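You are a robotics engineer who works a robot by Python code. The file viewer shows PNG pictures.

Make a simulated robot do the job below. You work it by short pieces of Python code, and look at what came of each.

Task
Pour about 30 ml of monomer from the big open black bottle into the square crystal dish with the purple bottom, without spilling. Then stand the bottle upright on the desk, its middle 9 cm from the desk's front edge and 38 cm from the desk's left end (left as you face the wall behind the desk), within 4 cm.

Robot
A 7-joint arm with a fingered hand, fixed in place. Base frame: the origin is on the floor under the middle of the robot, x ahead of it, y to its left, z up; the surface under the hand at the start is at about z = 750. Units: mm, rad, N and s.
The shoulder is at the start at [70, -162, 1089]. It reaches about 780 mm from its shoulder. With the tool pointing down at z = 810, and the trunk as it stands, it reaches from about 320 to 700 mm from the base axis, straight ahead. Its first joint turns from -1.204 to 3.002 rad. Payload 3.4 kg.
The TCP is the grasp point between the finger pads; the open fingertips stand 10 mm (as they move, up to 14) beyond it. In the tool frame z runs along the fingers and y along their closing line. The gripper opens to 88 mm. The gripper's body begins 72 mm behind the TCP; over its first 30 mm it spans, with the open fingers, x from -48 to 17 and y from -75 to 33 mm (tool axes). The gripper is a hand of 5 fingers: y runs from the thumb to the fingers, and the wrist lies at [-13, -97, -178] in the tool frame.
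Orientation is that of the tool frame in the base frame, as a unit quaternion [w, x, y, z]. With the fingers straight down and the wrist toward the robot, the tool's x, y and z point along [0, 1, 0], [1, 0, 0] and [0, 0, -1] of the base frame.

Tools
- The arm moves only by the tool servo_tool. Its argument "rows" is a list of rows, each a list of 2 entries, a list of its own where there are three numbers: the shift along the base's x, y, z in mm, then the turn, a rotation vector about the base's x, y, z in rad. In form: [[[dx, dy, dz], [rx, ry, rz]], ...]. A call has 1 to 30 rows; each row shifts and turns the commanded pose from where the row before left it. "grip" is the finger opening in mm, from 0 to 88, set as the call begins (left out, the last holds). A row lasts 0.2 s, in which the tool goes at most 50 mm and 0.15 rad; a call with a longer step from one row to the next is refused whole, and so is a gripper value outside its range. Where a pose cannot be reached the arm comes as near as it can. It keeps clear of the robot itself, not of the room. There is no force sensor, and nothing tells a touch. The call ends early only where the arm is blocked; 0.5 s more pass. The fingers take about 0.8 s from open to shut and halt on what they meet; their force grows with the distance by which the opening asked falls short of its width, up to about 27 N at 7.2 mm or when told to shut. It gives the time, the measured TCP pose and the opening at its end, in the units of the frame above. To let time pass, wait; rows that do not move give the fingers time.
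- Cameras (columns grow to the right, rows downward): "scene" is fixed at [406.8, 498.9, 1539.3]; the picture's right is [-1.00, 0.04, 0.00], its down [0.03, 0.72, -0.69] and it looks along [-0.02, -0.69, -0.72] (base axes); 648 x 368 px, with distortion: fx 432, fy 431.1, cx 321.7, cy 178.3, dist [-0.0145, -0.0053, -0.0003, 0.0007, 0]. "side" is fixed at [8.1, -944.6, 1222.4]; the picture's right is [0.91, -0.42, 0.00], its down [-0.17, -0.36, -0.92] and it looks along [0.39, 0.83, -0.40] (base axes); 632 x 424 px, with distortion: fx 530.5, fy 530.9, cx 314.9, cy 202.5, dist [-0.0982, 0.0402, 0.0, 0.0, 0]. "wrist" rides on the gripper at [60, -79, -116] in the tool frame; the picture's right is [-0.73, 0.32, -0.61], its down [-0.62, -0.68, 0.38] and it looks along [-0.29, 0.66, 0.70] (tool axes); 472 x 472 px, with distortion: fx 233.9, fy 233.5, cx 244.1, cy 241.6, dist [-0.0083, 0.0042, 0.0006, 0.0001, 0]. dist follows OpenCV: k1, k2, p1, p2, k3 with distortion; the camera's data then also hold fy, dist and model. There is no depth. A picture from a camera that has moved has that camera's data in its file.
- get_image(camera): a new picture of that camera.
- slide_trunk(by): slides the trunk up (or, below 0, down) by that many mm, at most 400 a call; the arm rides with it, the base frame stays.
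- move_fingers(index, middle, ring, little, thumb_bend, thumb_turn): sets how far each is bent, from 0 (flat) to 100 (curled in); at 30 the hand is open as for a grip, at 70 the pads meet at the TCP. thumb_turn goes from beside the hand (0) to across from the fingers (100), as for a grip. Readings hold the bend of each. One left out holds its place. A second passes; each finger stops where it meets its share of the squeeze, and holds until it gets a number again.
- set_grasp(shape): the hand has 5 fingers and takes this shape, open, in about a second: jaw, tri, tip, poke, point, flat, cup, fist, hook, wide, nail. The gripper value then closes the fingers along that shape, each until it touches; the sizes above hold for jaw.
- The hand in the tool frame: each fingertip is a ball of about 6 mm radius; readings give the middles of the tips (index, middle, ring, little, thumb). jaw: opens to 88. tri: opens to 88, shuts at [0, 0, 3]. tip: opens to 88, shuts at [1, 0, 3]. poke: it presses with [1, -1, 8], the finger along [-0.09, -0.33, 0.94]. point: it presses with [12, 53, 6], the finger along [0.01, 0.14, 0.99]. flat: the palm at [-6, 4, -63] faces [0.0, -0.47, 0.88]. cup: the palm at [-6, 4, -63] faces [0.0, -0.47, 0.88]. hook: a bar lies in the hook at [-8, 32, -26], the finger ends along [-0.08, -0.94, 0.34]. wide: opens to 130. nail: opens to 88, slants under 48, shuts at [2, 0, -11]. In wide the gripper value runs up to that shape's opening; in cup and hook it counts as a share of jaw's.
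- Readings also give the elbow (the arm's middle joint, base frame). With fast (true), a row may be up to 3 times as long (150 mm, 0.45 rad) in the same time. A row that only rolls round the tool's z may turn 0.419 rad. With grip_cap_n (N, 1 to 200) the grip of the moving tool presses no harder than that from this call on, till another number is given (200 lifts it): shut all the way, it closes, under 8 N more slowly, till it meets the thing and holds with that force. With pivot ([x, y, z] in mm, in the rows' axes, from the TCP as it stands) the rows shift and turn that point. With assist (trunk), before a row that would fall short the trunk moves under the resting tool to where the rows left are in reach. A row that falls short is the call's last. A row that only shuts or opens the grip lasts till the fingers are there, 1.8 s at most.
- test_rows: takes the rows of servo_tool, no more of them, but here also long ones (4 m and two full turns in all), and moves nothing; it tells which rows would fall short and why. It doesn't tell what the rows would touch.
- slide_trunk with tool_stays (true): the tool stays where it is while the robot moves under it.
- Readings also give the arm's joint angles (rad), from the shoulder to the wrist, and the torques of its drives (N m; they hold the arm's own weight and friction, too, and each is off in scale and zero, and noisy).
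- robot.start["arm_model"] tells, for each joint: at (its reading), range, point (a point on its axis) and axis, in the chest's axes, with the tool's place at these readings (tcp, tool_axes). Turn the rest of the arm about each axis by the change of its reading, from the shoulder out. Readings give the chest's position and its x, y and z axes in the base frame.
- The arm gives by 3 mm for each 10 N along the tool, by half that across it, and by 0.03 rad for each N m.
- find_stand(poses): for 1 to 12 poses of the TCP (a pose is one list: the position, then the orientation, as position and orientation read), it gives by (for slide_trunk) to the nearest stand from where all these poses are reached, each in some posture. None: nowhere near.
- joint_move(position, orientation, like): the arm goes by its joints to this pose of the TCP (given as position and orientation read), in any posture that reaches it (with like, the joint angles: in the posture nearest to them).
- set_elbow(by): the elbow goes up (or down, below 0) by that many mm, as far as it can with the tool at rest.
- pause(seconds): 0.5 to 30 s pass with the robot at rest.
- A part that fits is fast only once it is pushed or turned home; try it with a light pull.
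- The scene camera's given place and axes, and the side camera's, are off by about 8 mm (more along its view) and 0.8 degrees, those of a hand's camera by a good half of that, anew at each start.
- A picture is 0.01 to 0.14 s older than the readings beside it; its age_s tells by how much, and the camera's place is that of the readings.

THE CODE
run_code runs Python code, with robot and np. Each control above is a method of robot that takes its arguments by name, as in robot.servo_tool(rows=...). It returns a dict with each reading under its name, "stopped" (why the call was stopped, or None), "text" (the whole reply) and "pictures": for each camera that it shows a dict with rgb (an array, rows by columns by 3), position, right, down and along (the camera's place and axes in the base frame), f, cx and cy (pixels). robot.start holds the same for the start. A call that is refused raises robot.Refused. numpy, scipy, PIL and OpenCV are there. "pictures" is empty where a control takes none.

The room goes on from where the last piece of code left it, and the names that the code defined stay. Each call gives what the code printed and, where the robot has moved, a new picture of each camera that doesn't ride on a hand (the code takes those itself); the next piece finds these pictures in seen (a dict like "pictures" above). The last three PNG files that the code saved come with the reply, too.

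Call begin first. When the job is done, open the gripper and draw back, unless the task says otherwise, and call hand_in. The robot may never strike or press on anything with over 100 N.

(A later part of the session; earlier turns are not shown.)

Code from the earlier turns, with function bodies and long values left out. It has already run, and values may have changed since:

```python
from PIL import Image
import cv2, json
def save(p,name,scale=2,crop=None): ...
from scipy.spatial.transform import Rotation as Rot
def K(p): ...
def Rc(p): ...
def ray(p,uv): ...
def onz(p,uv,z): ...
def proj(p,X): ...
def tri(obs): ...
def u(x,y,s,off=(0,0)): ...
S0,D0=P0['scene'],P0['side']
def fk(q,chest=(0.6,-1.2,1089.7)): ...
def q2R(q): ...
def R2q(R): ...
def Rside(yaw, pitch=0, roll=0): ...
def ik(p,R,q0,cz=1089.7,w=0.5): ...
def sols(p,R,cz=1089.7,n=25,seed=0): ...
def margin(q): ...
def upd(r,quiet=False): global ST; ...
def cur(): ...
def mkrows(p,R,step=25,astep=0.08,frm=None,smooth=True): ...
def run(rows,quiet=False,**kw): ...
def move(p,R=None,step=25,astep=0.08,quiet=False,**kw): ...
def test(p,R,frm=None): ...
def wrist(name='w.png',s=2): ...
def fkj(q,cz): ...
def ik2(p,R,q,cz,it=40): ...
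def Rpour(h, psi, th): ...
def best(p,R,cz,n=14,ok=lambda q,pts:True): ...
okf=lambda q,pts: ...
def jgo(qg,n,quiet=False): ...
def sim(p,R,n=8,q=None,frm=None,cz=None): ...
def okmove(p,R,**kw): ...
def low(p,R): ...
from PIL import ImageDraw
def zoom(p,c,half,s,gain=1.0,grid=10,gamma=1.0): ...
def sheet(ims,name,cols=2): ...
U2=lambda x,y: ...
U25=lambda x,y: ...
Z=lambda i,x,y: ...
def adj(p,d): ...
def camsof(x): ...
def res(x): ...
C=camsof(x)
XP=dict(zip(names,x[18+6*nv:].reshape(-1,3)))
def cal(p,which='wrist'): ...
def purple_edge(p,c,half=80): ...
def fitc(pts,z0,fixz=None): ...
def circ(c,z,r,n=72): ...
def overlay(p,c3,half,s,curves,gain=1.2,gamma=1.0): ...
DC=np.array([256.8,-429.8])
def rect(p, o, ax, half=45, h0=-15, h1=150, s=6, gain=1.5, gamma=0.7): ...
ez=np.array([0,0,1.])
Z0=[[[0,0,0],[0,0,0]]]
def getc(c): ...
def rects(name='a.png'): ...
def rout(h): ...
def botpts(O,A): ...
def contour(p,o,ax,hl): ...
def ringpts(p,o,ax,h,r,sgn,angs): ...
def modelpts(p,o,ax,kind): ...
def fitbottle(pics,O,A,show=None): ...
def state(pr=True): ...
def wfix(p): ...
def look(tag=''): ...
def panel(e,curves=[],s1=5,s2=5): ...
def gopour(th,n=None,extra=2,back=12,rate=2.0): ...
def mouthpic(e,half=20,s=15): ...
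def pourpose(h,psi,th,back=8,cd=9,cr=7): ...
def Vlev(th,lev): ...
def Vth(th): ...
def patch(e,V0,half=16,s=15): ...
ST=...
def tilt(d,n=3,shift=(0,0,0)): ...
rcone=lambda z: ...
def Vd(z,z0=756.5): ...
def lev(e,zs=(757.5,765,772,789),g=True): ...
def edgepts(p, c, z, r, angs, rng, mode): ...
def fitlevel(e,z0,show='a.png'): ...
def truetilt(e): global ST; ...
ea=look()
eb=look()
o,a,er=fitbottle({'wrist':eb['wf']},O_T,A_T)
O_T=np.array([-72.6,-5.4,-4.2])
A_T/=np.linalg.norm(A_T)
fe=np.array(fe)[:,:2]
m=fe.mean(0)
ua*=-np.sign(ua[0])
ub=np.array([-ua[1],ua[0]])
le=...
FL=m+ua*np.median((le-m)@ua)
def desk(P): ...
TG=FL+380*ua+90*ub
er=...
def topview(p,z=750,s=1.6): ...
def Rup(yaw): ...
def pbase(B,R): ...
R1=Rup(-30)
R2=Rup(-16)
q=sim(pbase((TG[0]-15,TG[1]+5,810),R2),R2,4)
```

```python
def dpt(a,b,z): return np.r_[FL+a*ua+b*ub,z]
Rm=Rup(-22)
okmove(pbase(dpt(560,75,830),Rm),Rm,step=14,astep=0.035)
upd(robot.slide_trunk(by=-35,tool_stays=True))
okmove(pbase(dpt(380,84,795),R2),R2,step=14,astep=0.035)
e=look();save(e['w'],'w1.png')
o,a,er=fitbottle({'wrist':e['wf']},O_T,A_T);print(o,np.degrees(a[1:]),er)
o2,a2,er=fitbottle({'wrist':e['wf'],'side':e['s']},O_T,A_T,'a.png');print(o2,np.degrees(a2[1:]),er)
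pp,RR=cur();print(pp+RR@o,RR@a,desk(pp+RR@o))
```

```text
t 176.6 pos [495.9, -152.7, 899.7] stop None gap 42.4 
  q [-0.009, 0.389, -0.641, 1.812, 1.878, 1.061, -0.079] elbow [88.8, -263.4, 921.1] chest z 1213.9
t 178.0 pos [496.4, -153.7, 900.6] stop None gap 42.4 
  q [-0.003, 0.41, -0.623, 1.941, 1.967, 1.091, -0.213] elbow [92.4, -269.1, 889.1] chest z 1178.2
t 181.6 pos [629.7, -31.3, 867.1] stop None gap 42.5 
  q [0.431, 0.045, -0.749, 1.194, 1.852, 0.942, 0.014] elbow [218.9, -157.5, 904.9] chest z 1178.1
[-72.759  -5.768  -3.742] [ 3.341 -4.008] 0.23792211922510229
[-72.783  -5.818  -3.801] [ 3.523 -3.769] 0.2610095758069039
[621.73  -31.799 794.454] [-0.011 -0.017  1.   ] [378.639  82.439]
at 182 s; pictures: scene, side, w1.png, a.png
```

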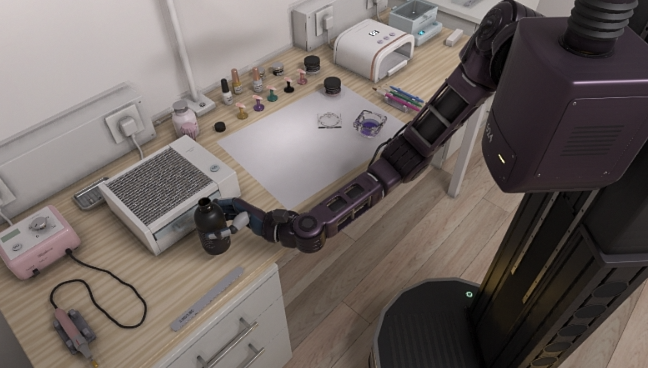

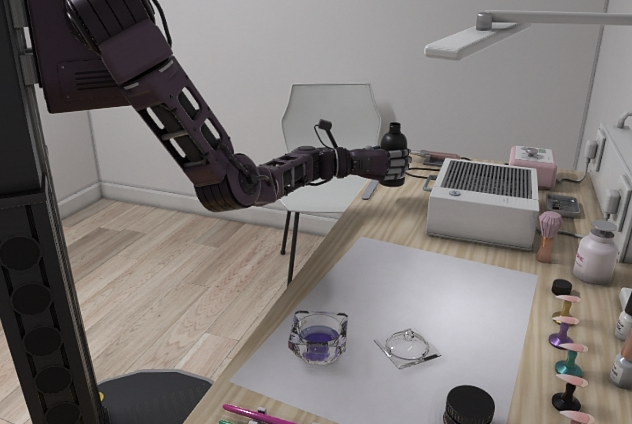

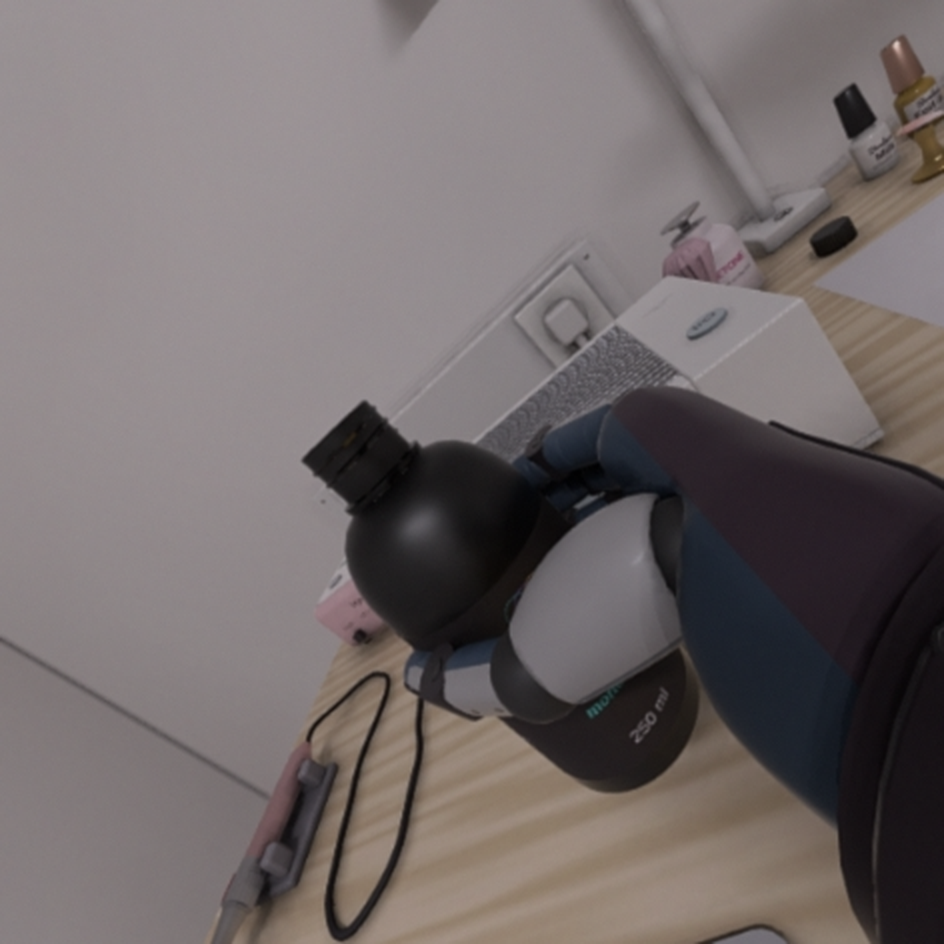

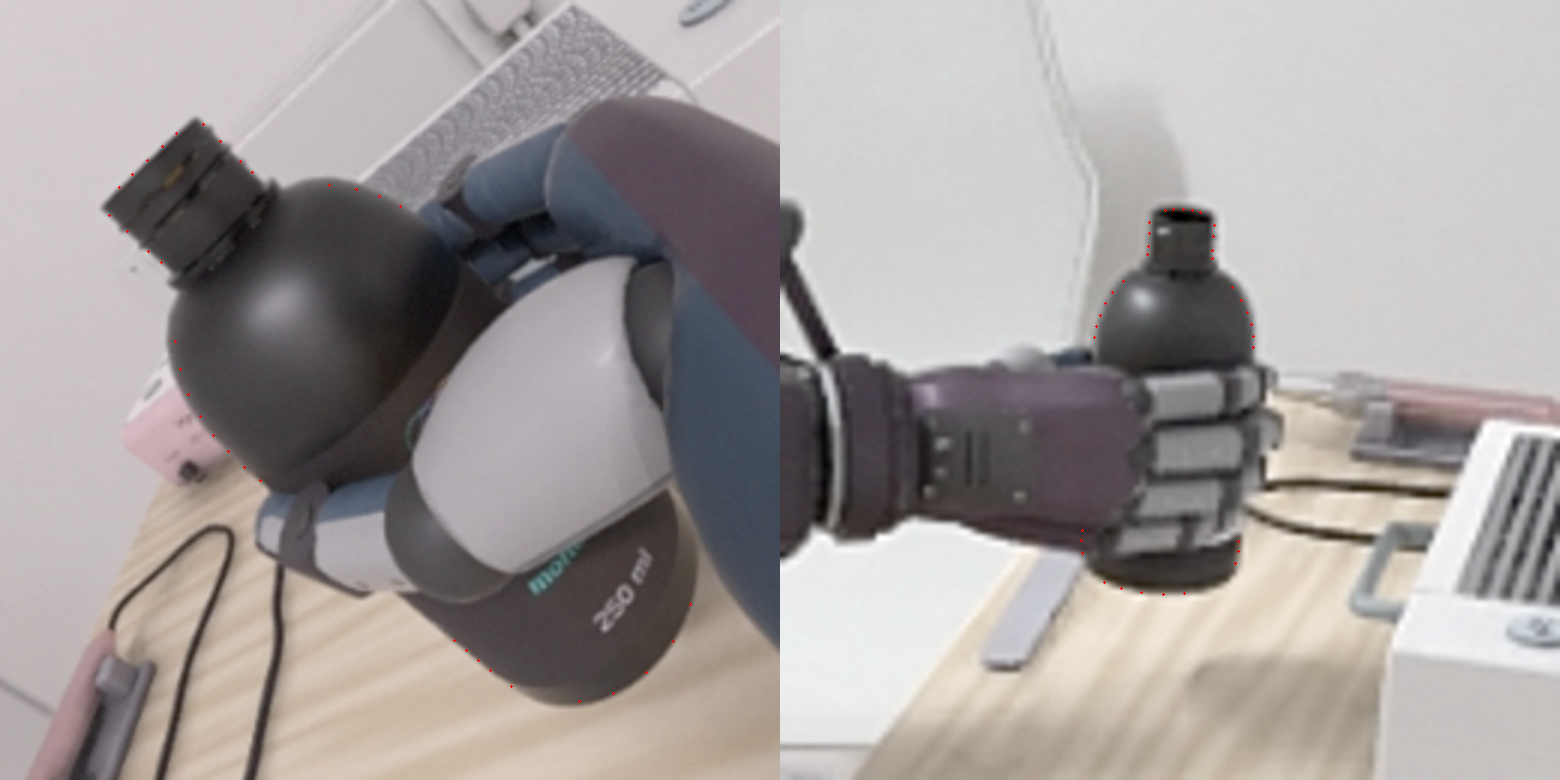

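```python
O_T=np.array([-72.8,-5.8,-3.8]);A_T=np.array([1,0.060,-0.068]);A_T/=np.linalg.norm(A_T)
R2=Rup(-17)
okmove(pbase(dpt(380,89,758),R2),R2,step=6,astep=0.02)
pp,RR=cur();b=pp+RR@O_T;print('base',b,RR@A_T,ST['joint torques'])
for k in range(3):
    dz=[-(b[2]-752),-2.0,-1.2][k]
    upd(robot.servo_tool(rows=[[[0,0,dz/4],[0,0,0]]]*4),True)
    e=look();o,a,er=fitbottle({'wrist':e['wf']},O_T,A_T);pp,RR=cur()
    print('base nominal',(pp+RR@O_T).round(1),'fit',(pp+RR@o).round(1),o,(RR@a),ST['joint torques'])
sheet([overlay(e['s'],dpt(380,89,800),50,7,[]),overlay(getc('scene'),dpt(380,89,800),50,7,[])],'a.png')
```

```text
t 183.8 pos [633.5, -35.7, 830.1] stop None gap 42.5 
  q [0.464, 0.012, -0.773, 0.986, 1.754, 0.944, 0.187] elbow [226.9, -144.3, 912.3] chest z 1178.1
base [624.937 -37.635 757.499] [-0.002  0.004  1.   ] [10.27, -4.02, 1.49, 5.23, -0.98, 0.43, -0.12]
base nominal [624.1 -37.6 752.8] fit [624.1 -37.6 752.8] [-72.782  -5.794  -3.808] [-0.004  0.004  1.   ] [10.22, -4.31, 1.26, 5.27, -0.99, 0.52, -0.1]
base nominal [624.4 -37.1 749.9] fit [624.4 -37.  749.9] [-72.788  -5.854  -3.867] [0.001 0.004 1.   ] [10.42, -4.05, 1.26, 5.15, -0.99, 0.62, -0.09]
base nominal [623.8 -37.8 750.5] fit [623.9 -37.8 750.5] [-72.79   -5.809  -3.765] [-0.004  0.003  1.   ] [9.65, -3.11, 1.5, 5.19, -0.92, 0.58, -0.15]
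at 187 s; pictures: scene, side, a.png
```

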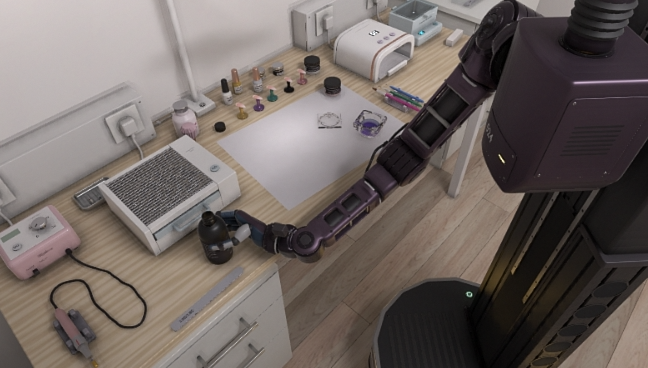

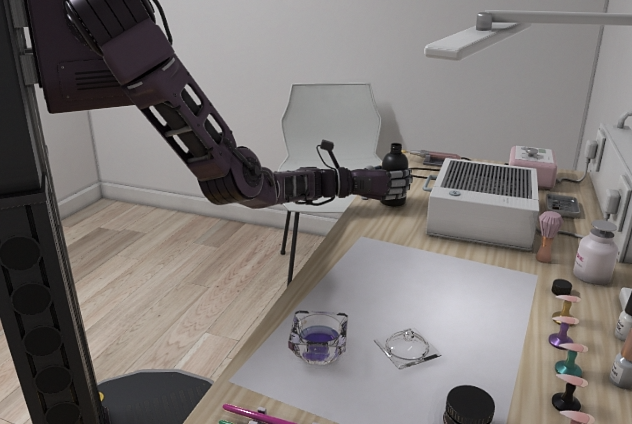

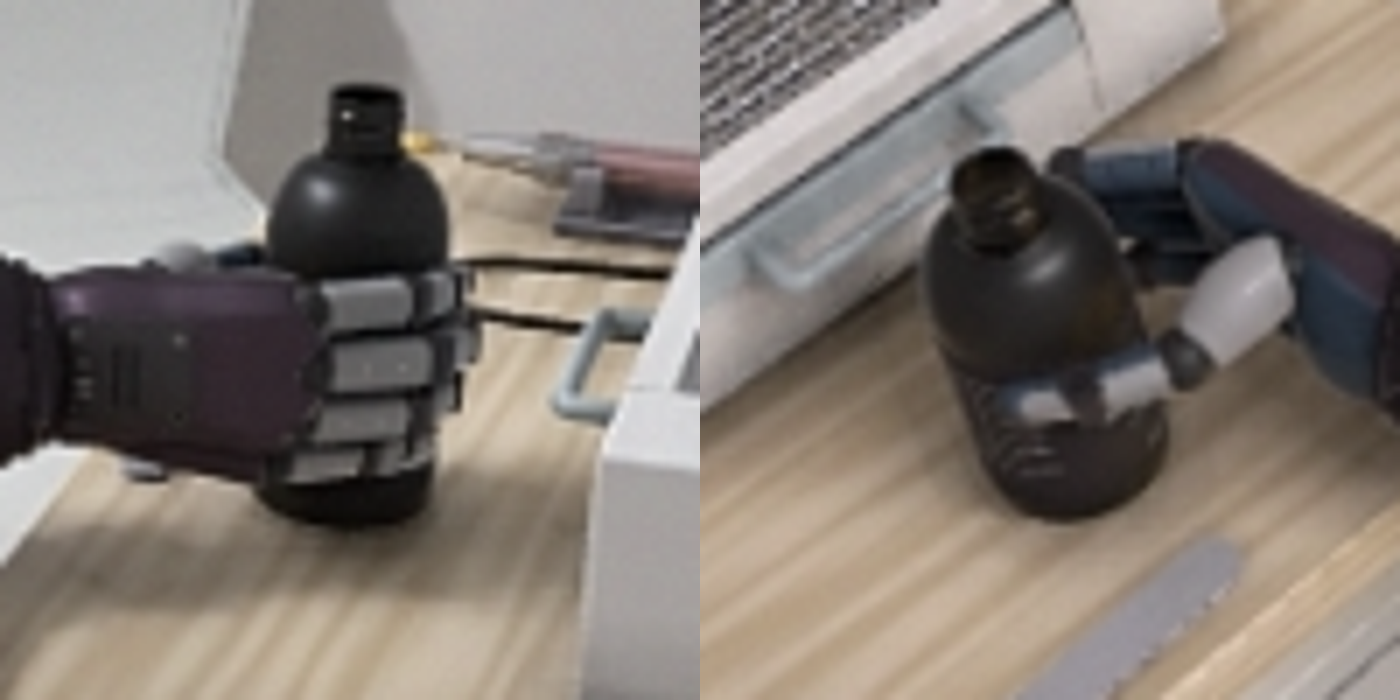

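```python
upd(robot.servo_tool(rows=[[[0,0,-0.35],[0,0,0]]]*3),True);print(ST['position'],ST['joint torques'])
upd(robot.servo_tool(rows=Z0*3,grip=0,grip_cap_n=3),True);print(ST['finger_gap'],ST['joint torques'])
upd(robot.servo_tool(rows=Z0*3,grip=60),True);print(ST['finger_gap'])
upd(robot.servo_tool(rows=Z0*3,grip=82),True);print(ST['finger_gap'],ST['fingertips'],ST['joint torques'])
e=look();o,a,er=fitbottle({'wrist':e['wf']},O_T,A_T);pp,RR=cur();print((pp+RR@o).round(1),desk(pp+RR@o),RR@a,'in tool',o+72*a)
save(e['w'],'w1.png');sheet([overlay(e['s'],dpt(380,89,800),50,7,[]),overlay(getc('scene'),dpt(380,89,800),50,7,[])],'a.png')
```

```text
[633.3, -36.7, 820.7] [9.23, -3.22, 1.22, 5.39, -0.89, 0.54, -0.17]
45.8 [8.74, -3.24, 1.18, 4.83, -0.69, 0.4, -0.18]
60.8
79.7 [[4.7, 45.4, 3.5], [-9.3, 46.6, 2.2], [-23.5, 46.8, -0.4], [-36.3, 45.6, -15.4], [0.6, -47.7, 2.0]] [9.12, -3.27, 1.14, 4.79, -0.68, 0.45, -0.21]
[624.7 -38.1 748.1] [380.976  89.015] [0.    0.001 1.   ] in tool [-1.098 -1.799 -8.287]
at 192 s; pictures: scene, side, w1.png, a.png
```

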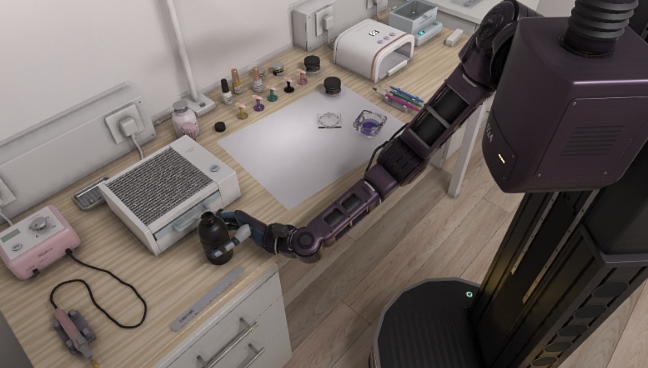

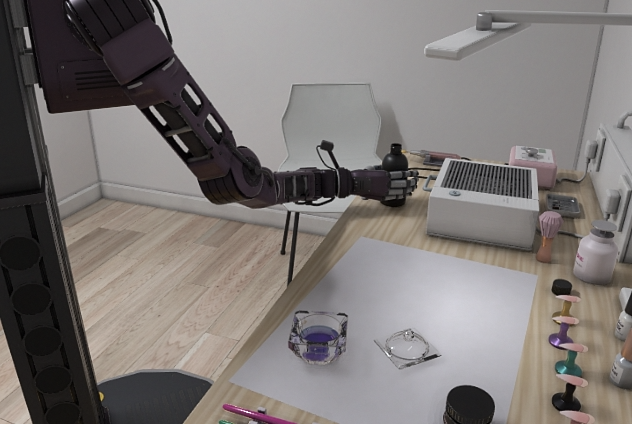

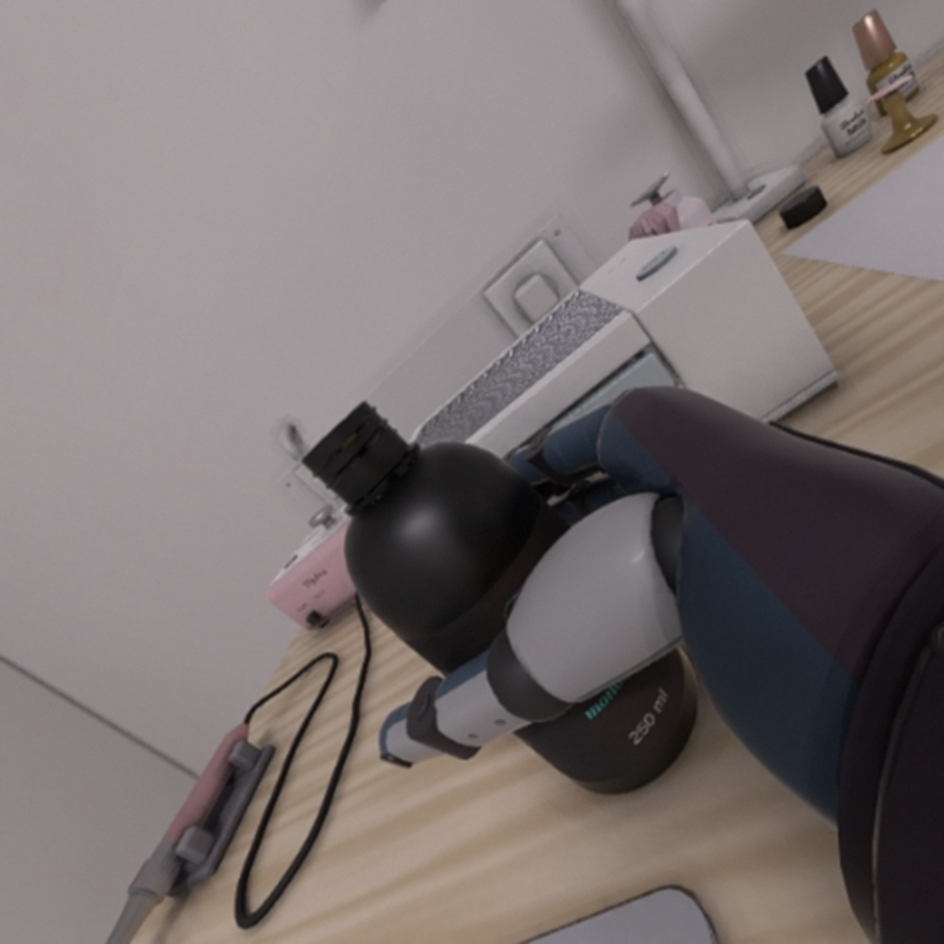

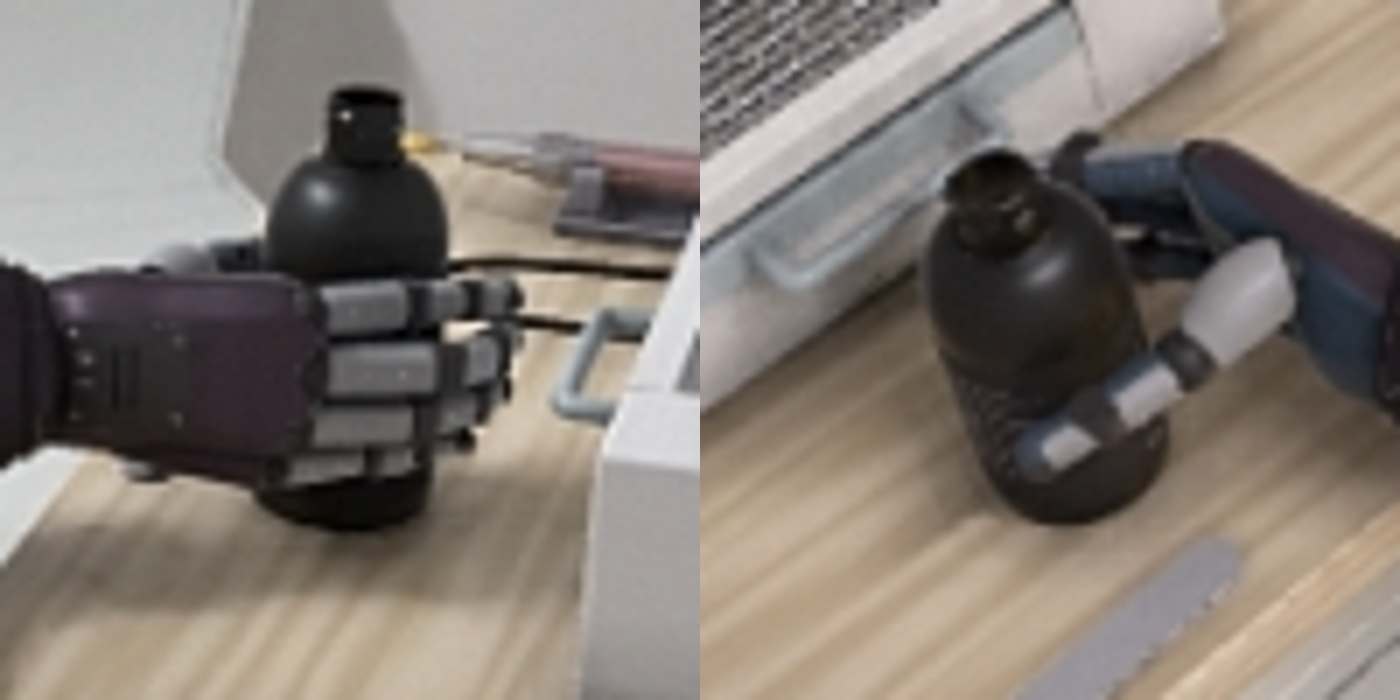

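```python
pp,RR=cur();zd=RR[:,2].copy();zd[2]=0;zd/=np.linalg.norm(zd)
okmove(pp-85*zd+[0,0,8],RR,step=10)
upd(robot.servo_tool(rows=Z0,grip=88,grip_cap_n=200),True)
okmove(pp-110*zd+[0,-30,90],Rside(-15,10),step=18)
p=cal(wrist('w1.png'))
B1=np.array([624.7,-38.1,750]);sheet([rect(q,B1,ez) for q in (p,getc('side'),getc('scene'))],'a.png',3)
```

```text
t 194.2 pos [553.2, -67.3, 830.4] stop None gap 79.7 
  q [0.204, 0.178, -0.768, 1.419, 1.784, 1.011, 0.04] elbow [153.1, -197.9, 880.9] chest z 1178.5
t 201.3 pos [528.1, -103.6, 909.6] stop None gap 83.1 
  q [0.131, 0.332, -0.642, 1.965, 2.295, 1.091, -0.426] elbow [130.3, -246.3, 886.6] chest z 1177.7
view 13
at 201 s; pictures: scene, side, w1.png, a.png
```

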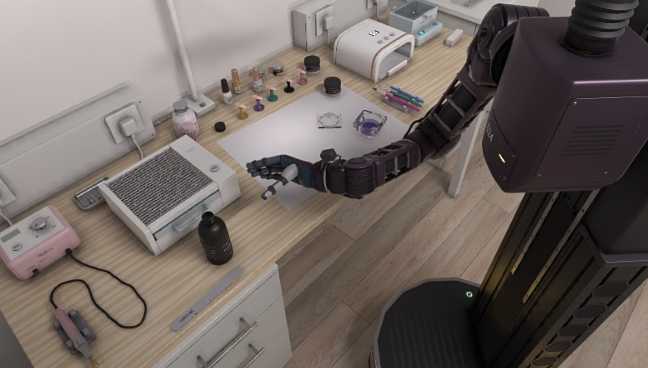

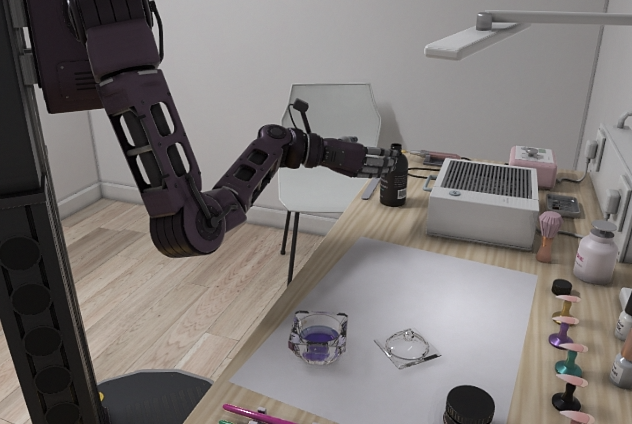

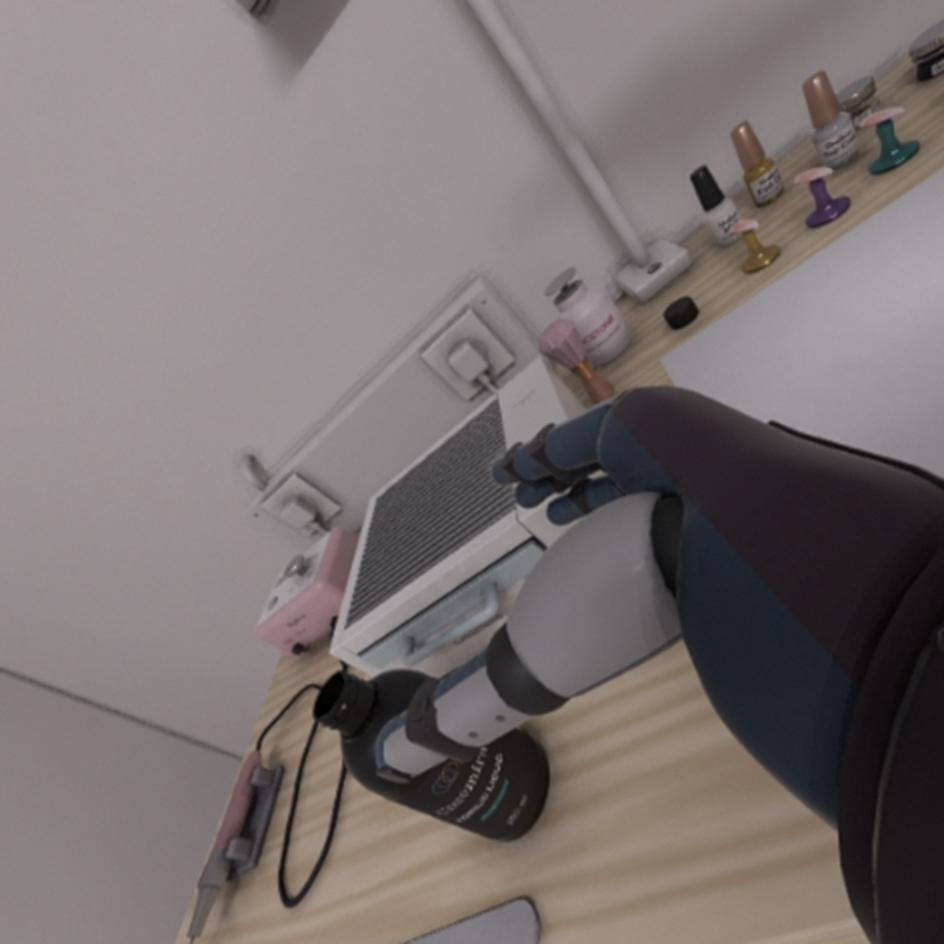

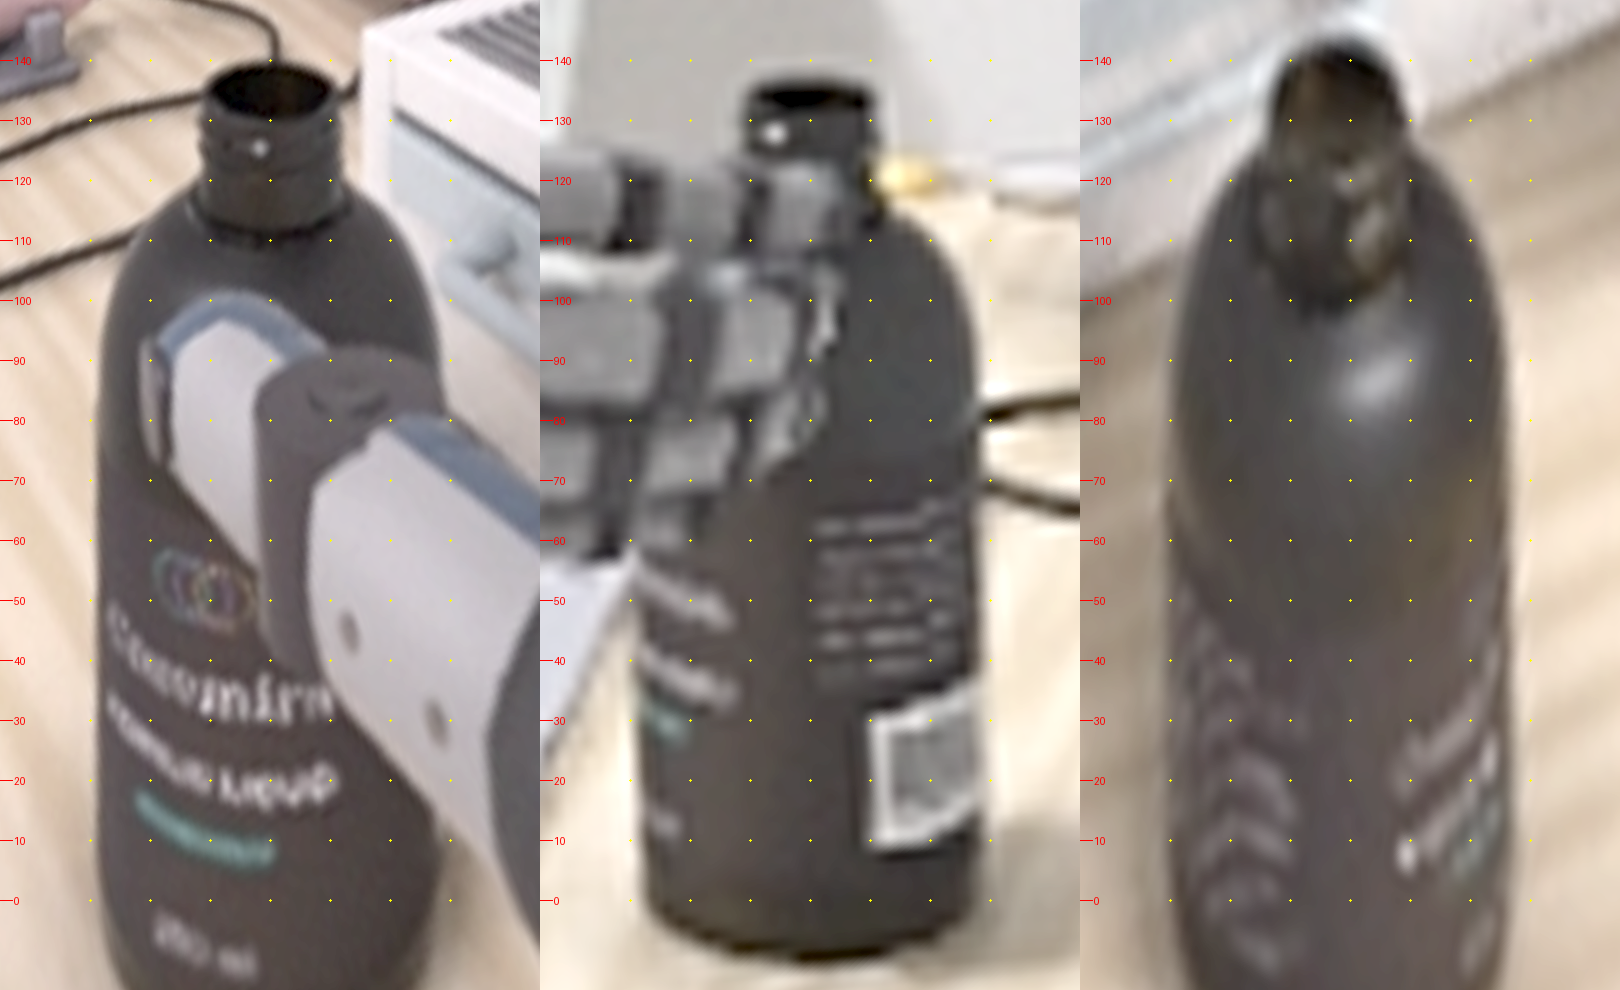

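```python
upd(robot.slide_trunk(by=60));upd(robot.slide_trunk(by=85,tool_stays=True))
okmove((420,-300,935),Rpour(-90,45,50))
okmove((290,-335,905),Rpour(-95,50,70));f1=look()
okmove((285,-350,895),Rpour(-100,45,88));f2=look()
save(f2['w'],'w1.png')
_=fitlevel(f1,773,'b.png');_=fitlevel(f2,773,'a.png')
```

```text
t 202.7 pos [530.3, -103.4, 969.4] stop None gap 83.1 
  q [0.131, 0.333, -0.646, 1.963, 2.292, 1.093, -0.422] elbow [133.3, -246.2, 944.3] chest z 1238.0
t 204.5 pos [530.4, -102.9, 969.2] stop None gap 83.1 
  q [0.091, 0.297, -0.674, 1.669, 2.065, 0.939, -0.112] elbow [120.4, -235.7, 1022.0] chest z 1320.2
t 207.8 pos [419.1, -300.4, 934.8] stop None gap 83.1 
  q [-0.325, 0.445, -0.195, 1.991, 2.594, 1.028, 0.319] elbow [4.9, -291.3, 1046.3] chest z 1323.9
t 209.9 pos [289.6, -334.6, 904.1] stop None gap 83.1 
  q [-0.819, 0.459, 0.061, 2.059, 2.634, 0.56, 0.693] elbow [-113.1, -301.5, 1115.1] chest z 1323.6
t 212.4 pos [286.2, -347.9, 895.9] stop None gap 83.1 
  q [-0.859, 0.778, -0.033, 2.068, 2.806, 0.585, 1.178] elbow [-81.3, -376.4, 1161.7] chest z 1324.0
free z,r [771.364  28.379] cone r 26.24 rms 0.31 | on cone: wrist,side [774.7  772.81] | wrist free centre [-0.062 -0.181] 27.8
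free z,r [771.118  28.634] cone r 26.18 rms 0.37 | on cone: wrist,side [775.14 772.79] | wrist free centre [0.373 0.058] 27.88
at 212 s; pictures: scene, side, w1.png, b.png, a.png
```

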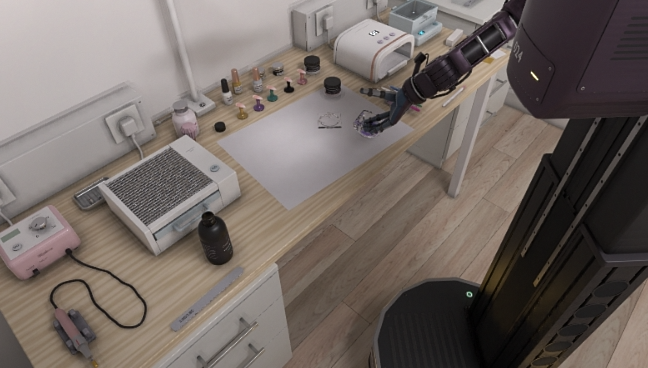

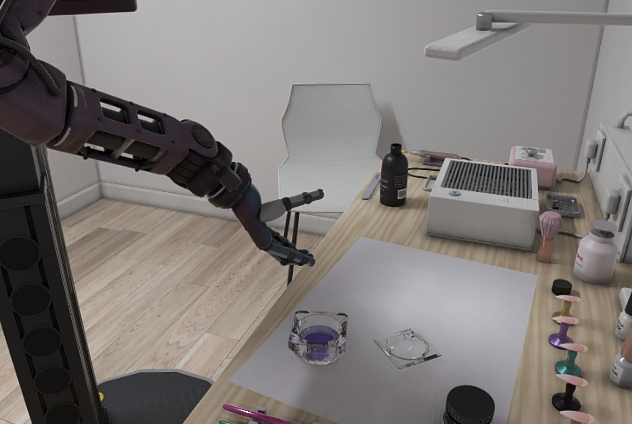

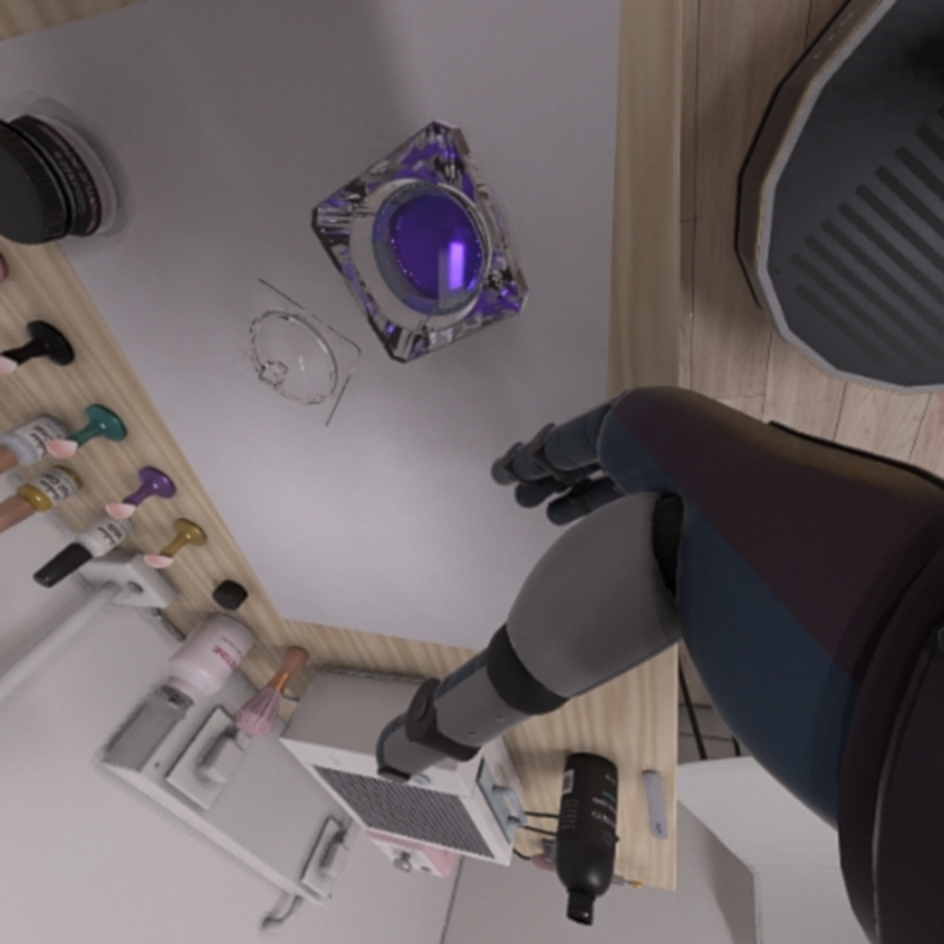

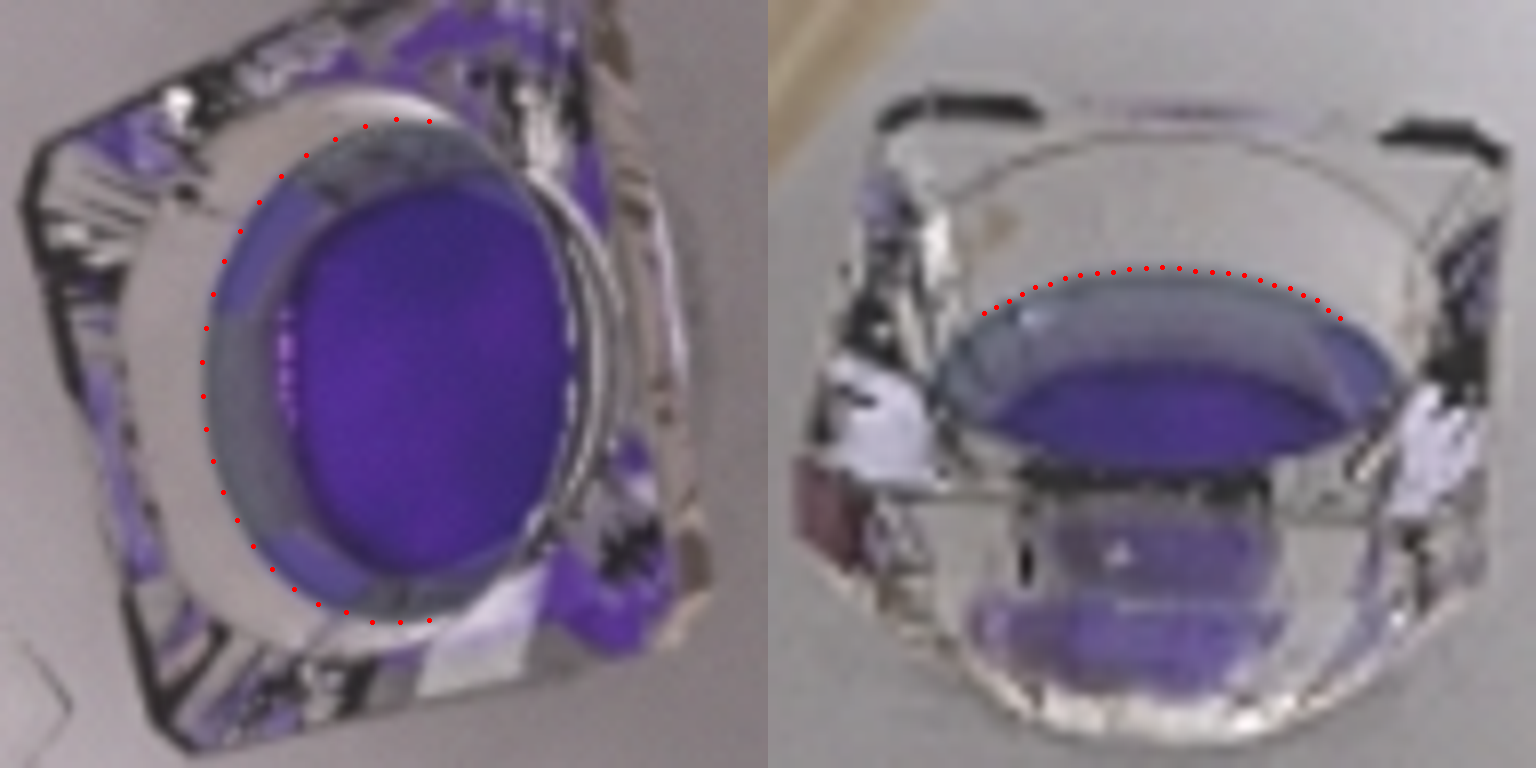

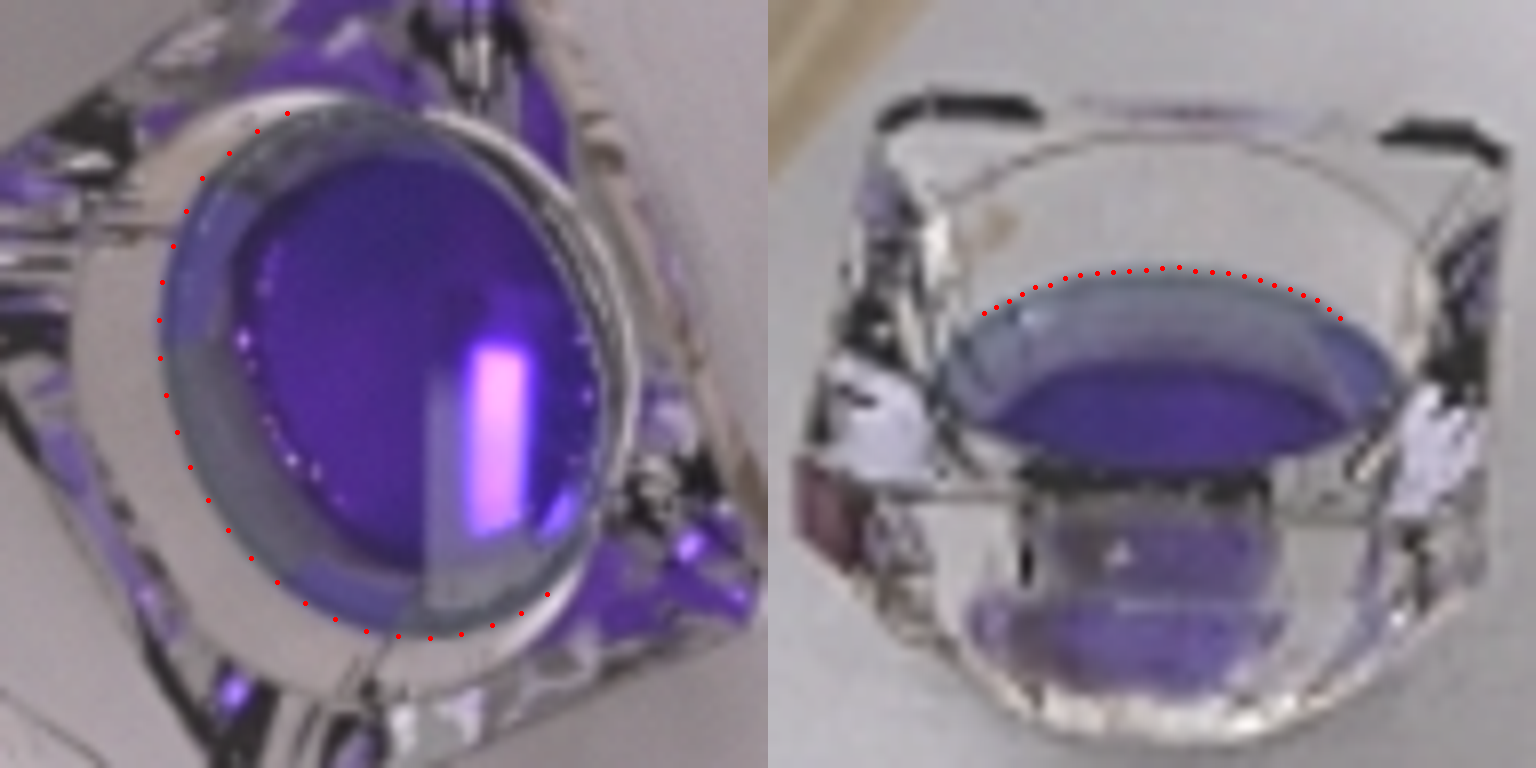

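```python
okmove((340,-290,950),Rpour(-90,45,55))
okmove((430,-170,1010),Rside(-15,20,-10))
upd(robot.servo_tool(rows=Z0*2,grip=88),True)
fs,fd=getc('scene'),getc('side')
sheet([Image.fromarray(np.asarray(p['rgb']).astype(np.uint8)).resize((1296,736),Image.LANCZOS) for p in (S0,fs)],'a.png',1)
sheet([Image.fromarray(np.asarray(p['rgb']).astype(np.uint8)).crop((180,120,632,424)).resize((1130,760),Image.LANCZOS) for p in (D0,fd)],'b.png',1)
```

```text
t 214.7 pos [339.1, -292.7, 950.5] stop None gap 83.1 
  q [-0.543, 0.735, -0.353, 2.234, 2.548, 1.18, 0.686] elbow [-31.8, -361.1, 1108.1] chest z 1323.1
t 217.9 pos [431.8, -168.8, 1009.7] stop None gap 83.1 
  q [-0.131, 0.658, -0.675, 2.208, 2.395, 1.192, -0.066] elbow [58.3, -333.5, 1068.9] chest z 1324.1
at 218 s; pictures: scene, side, a.png, b.png
```

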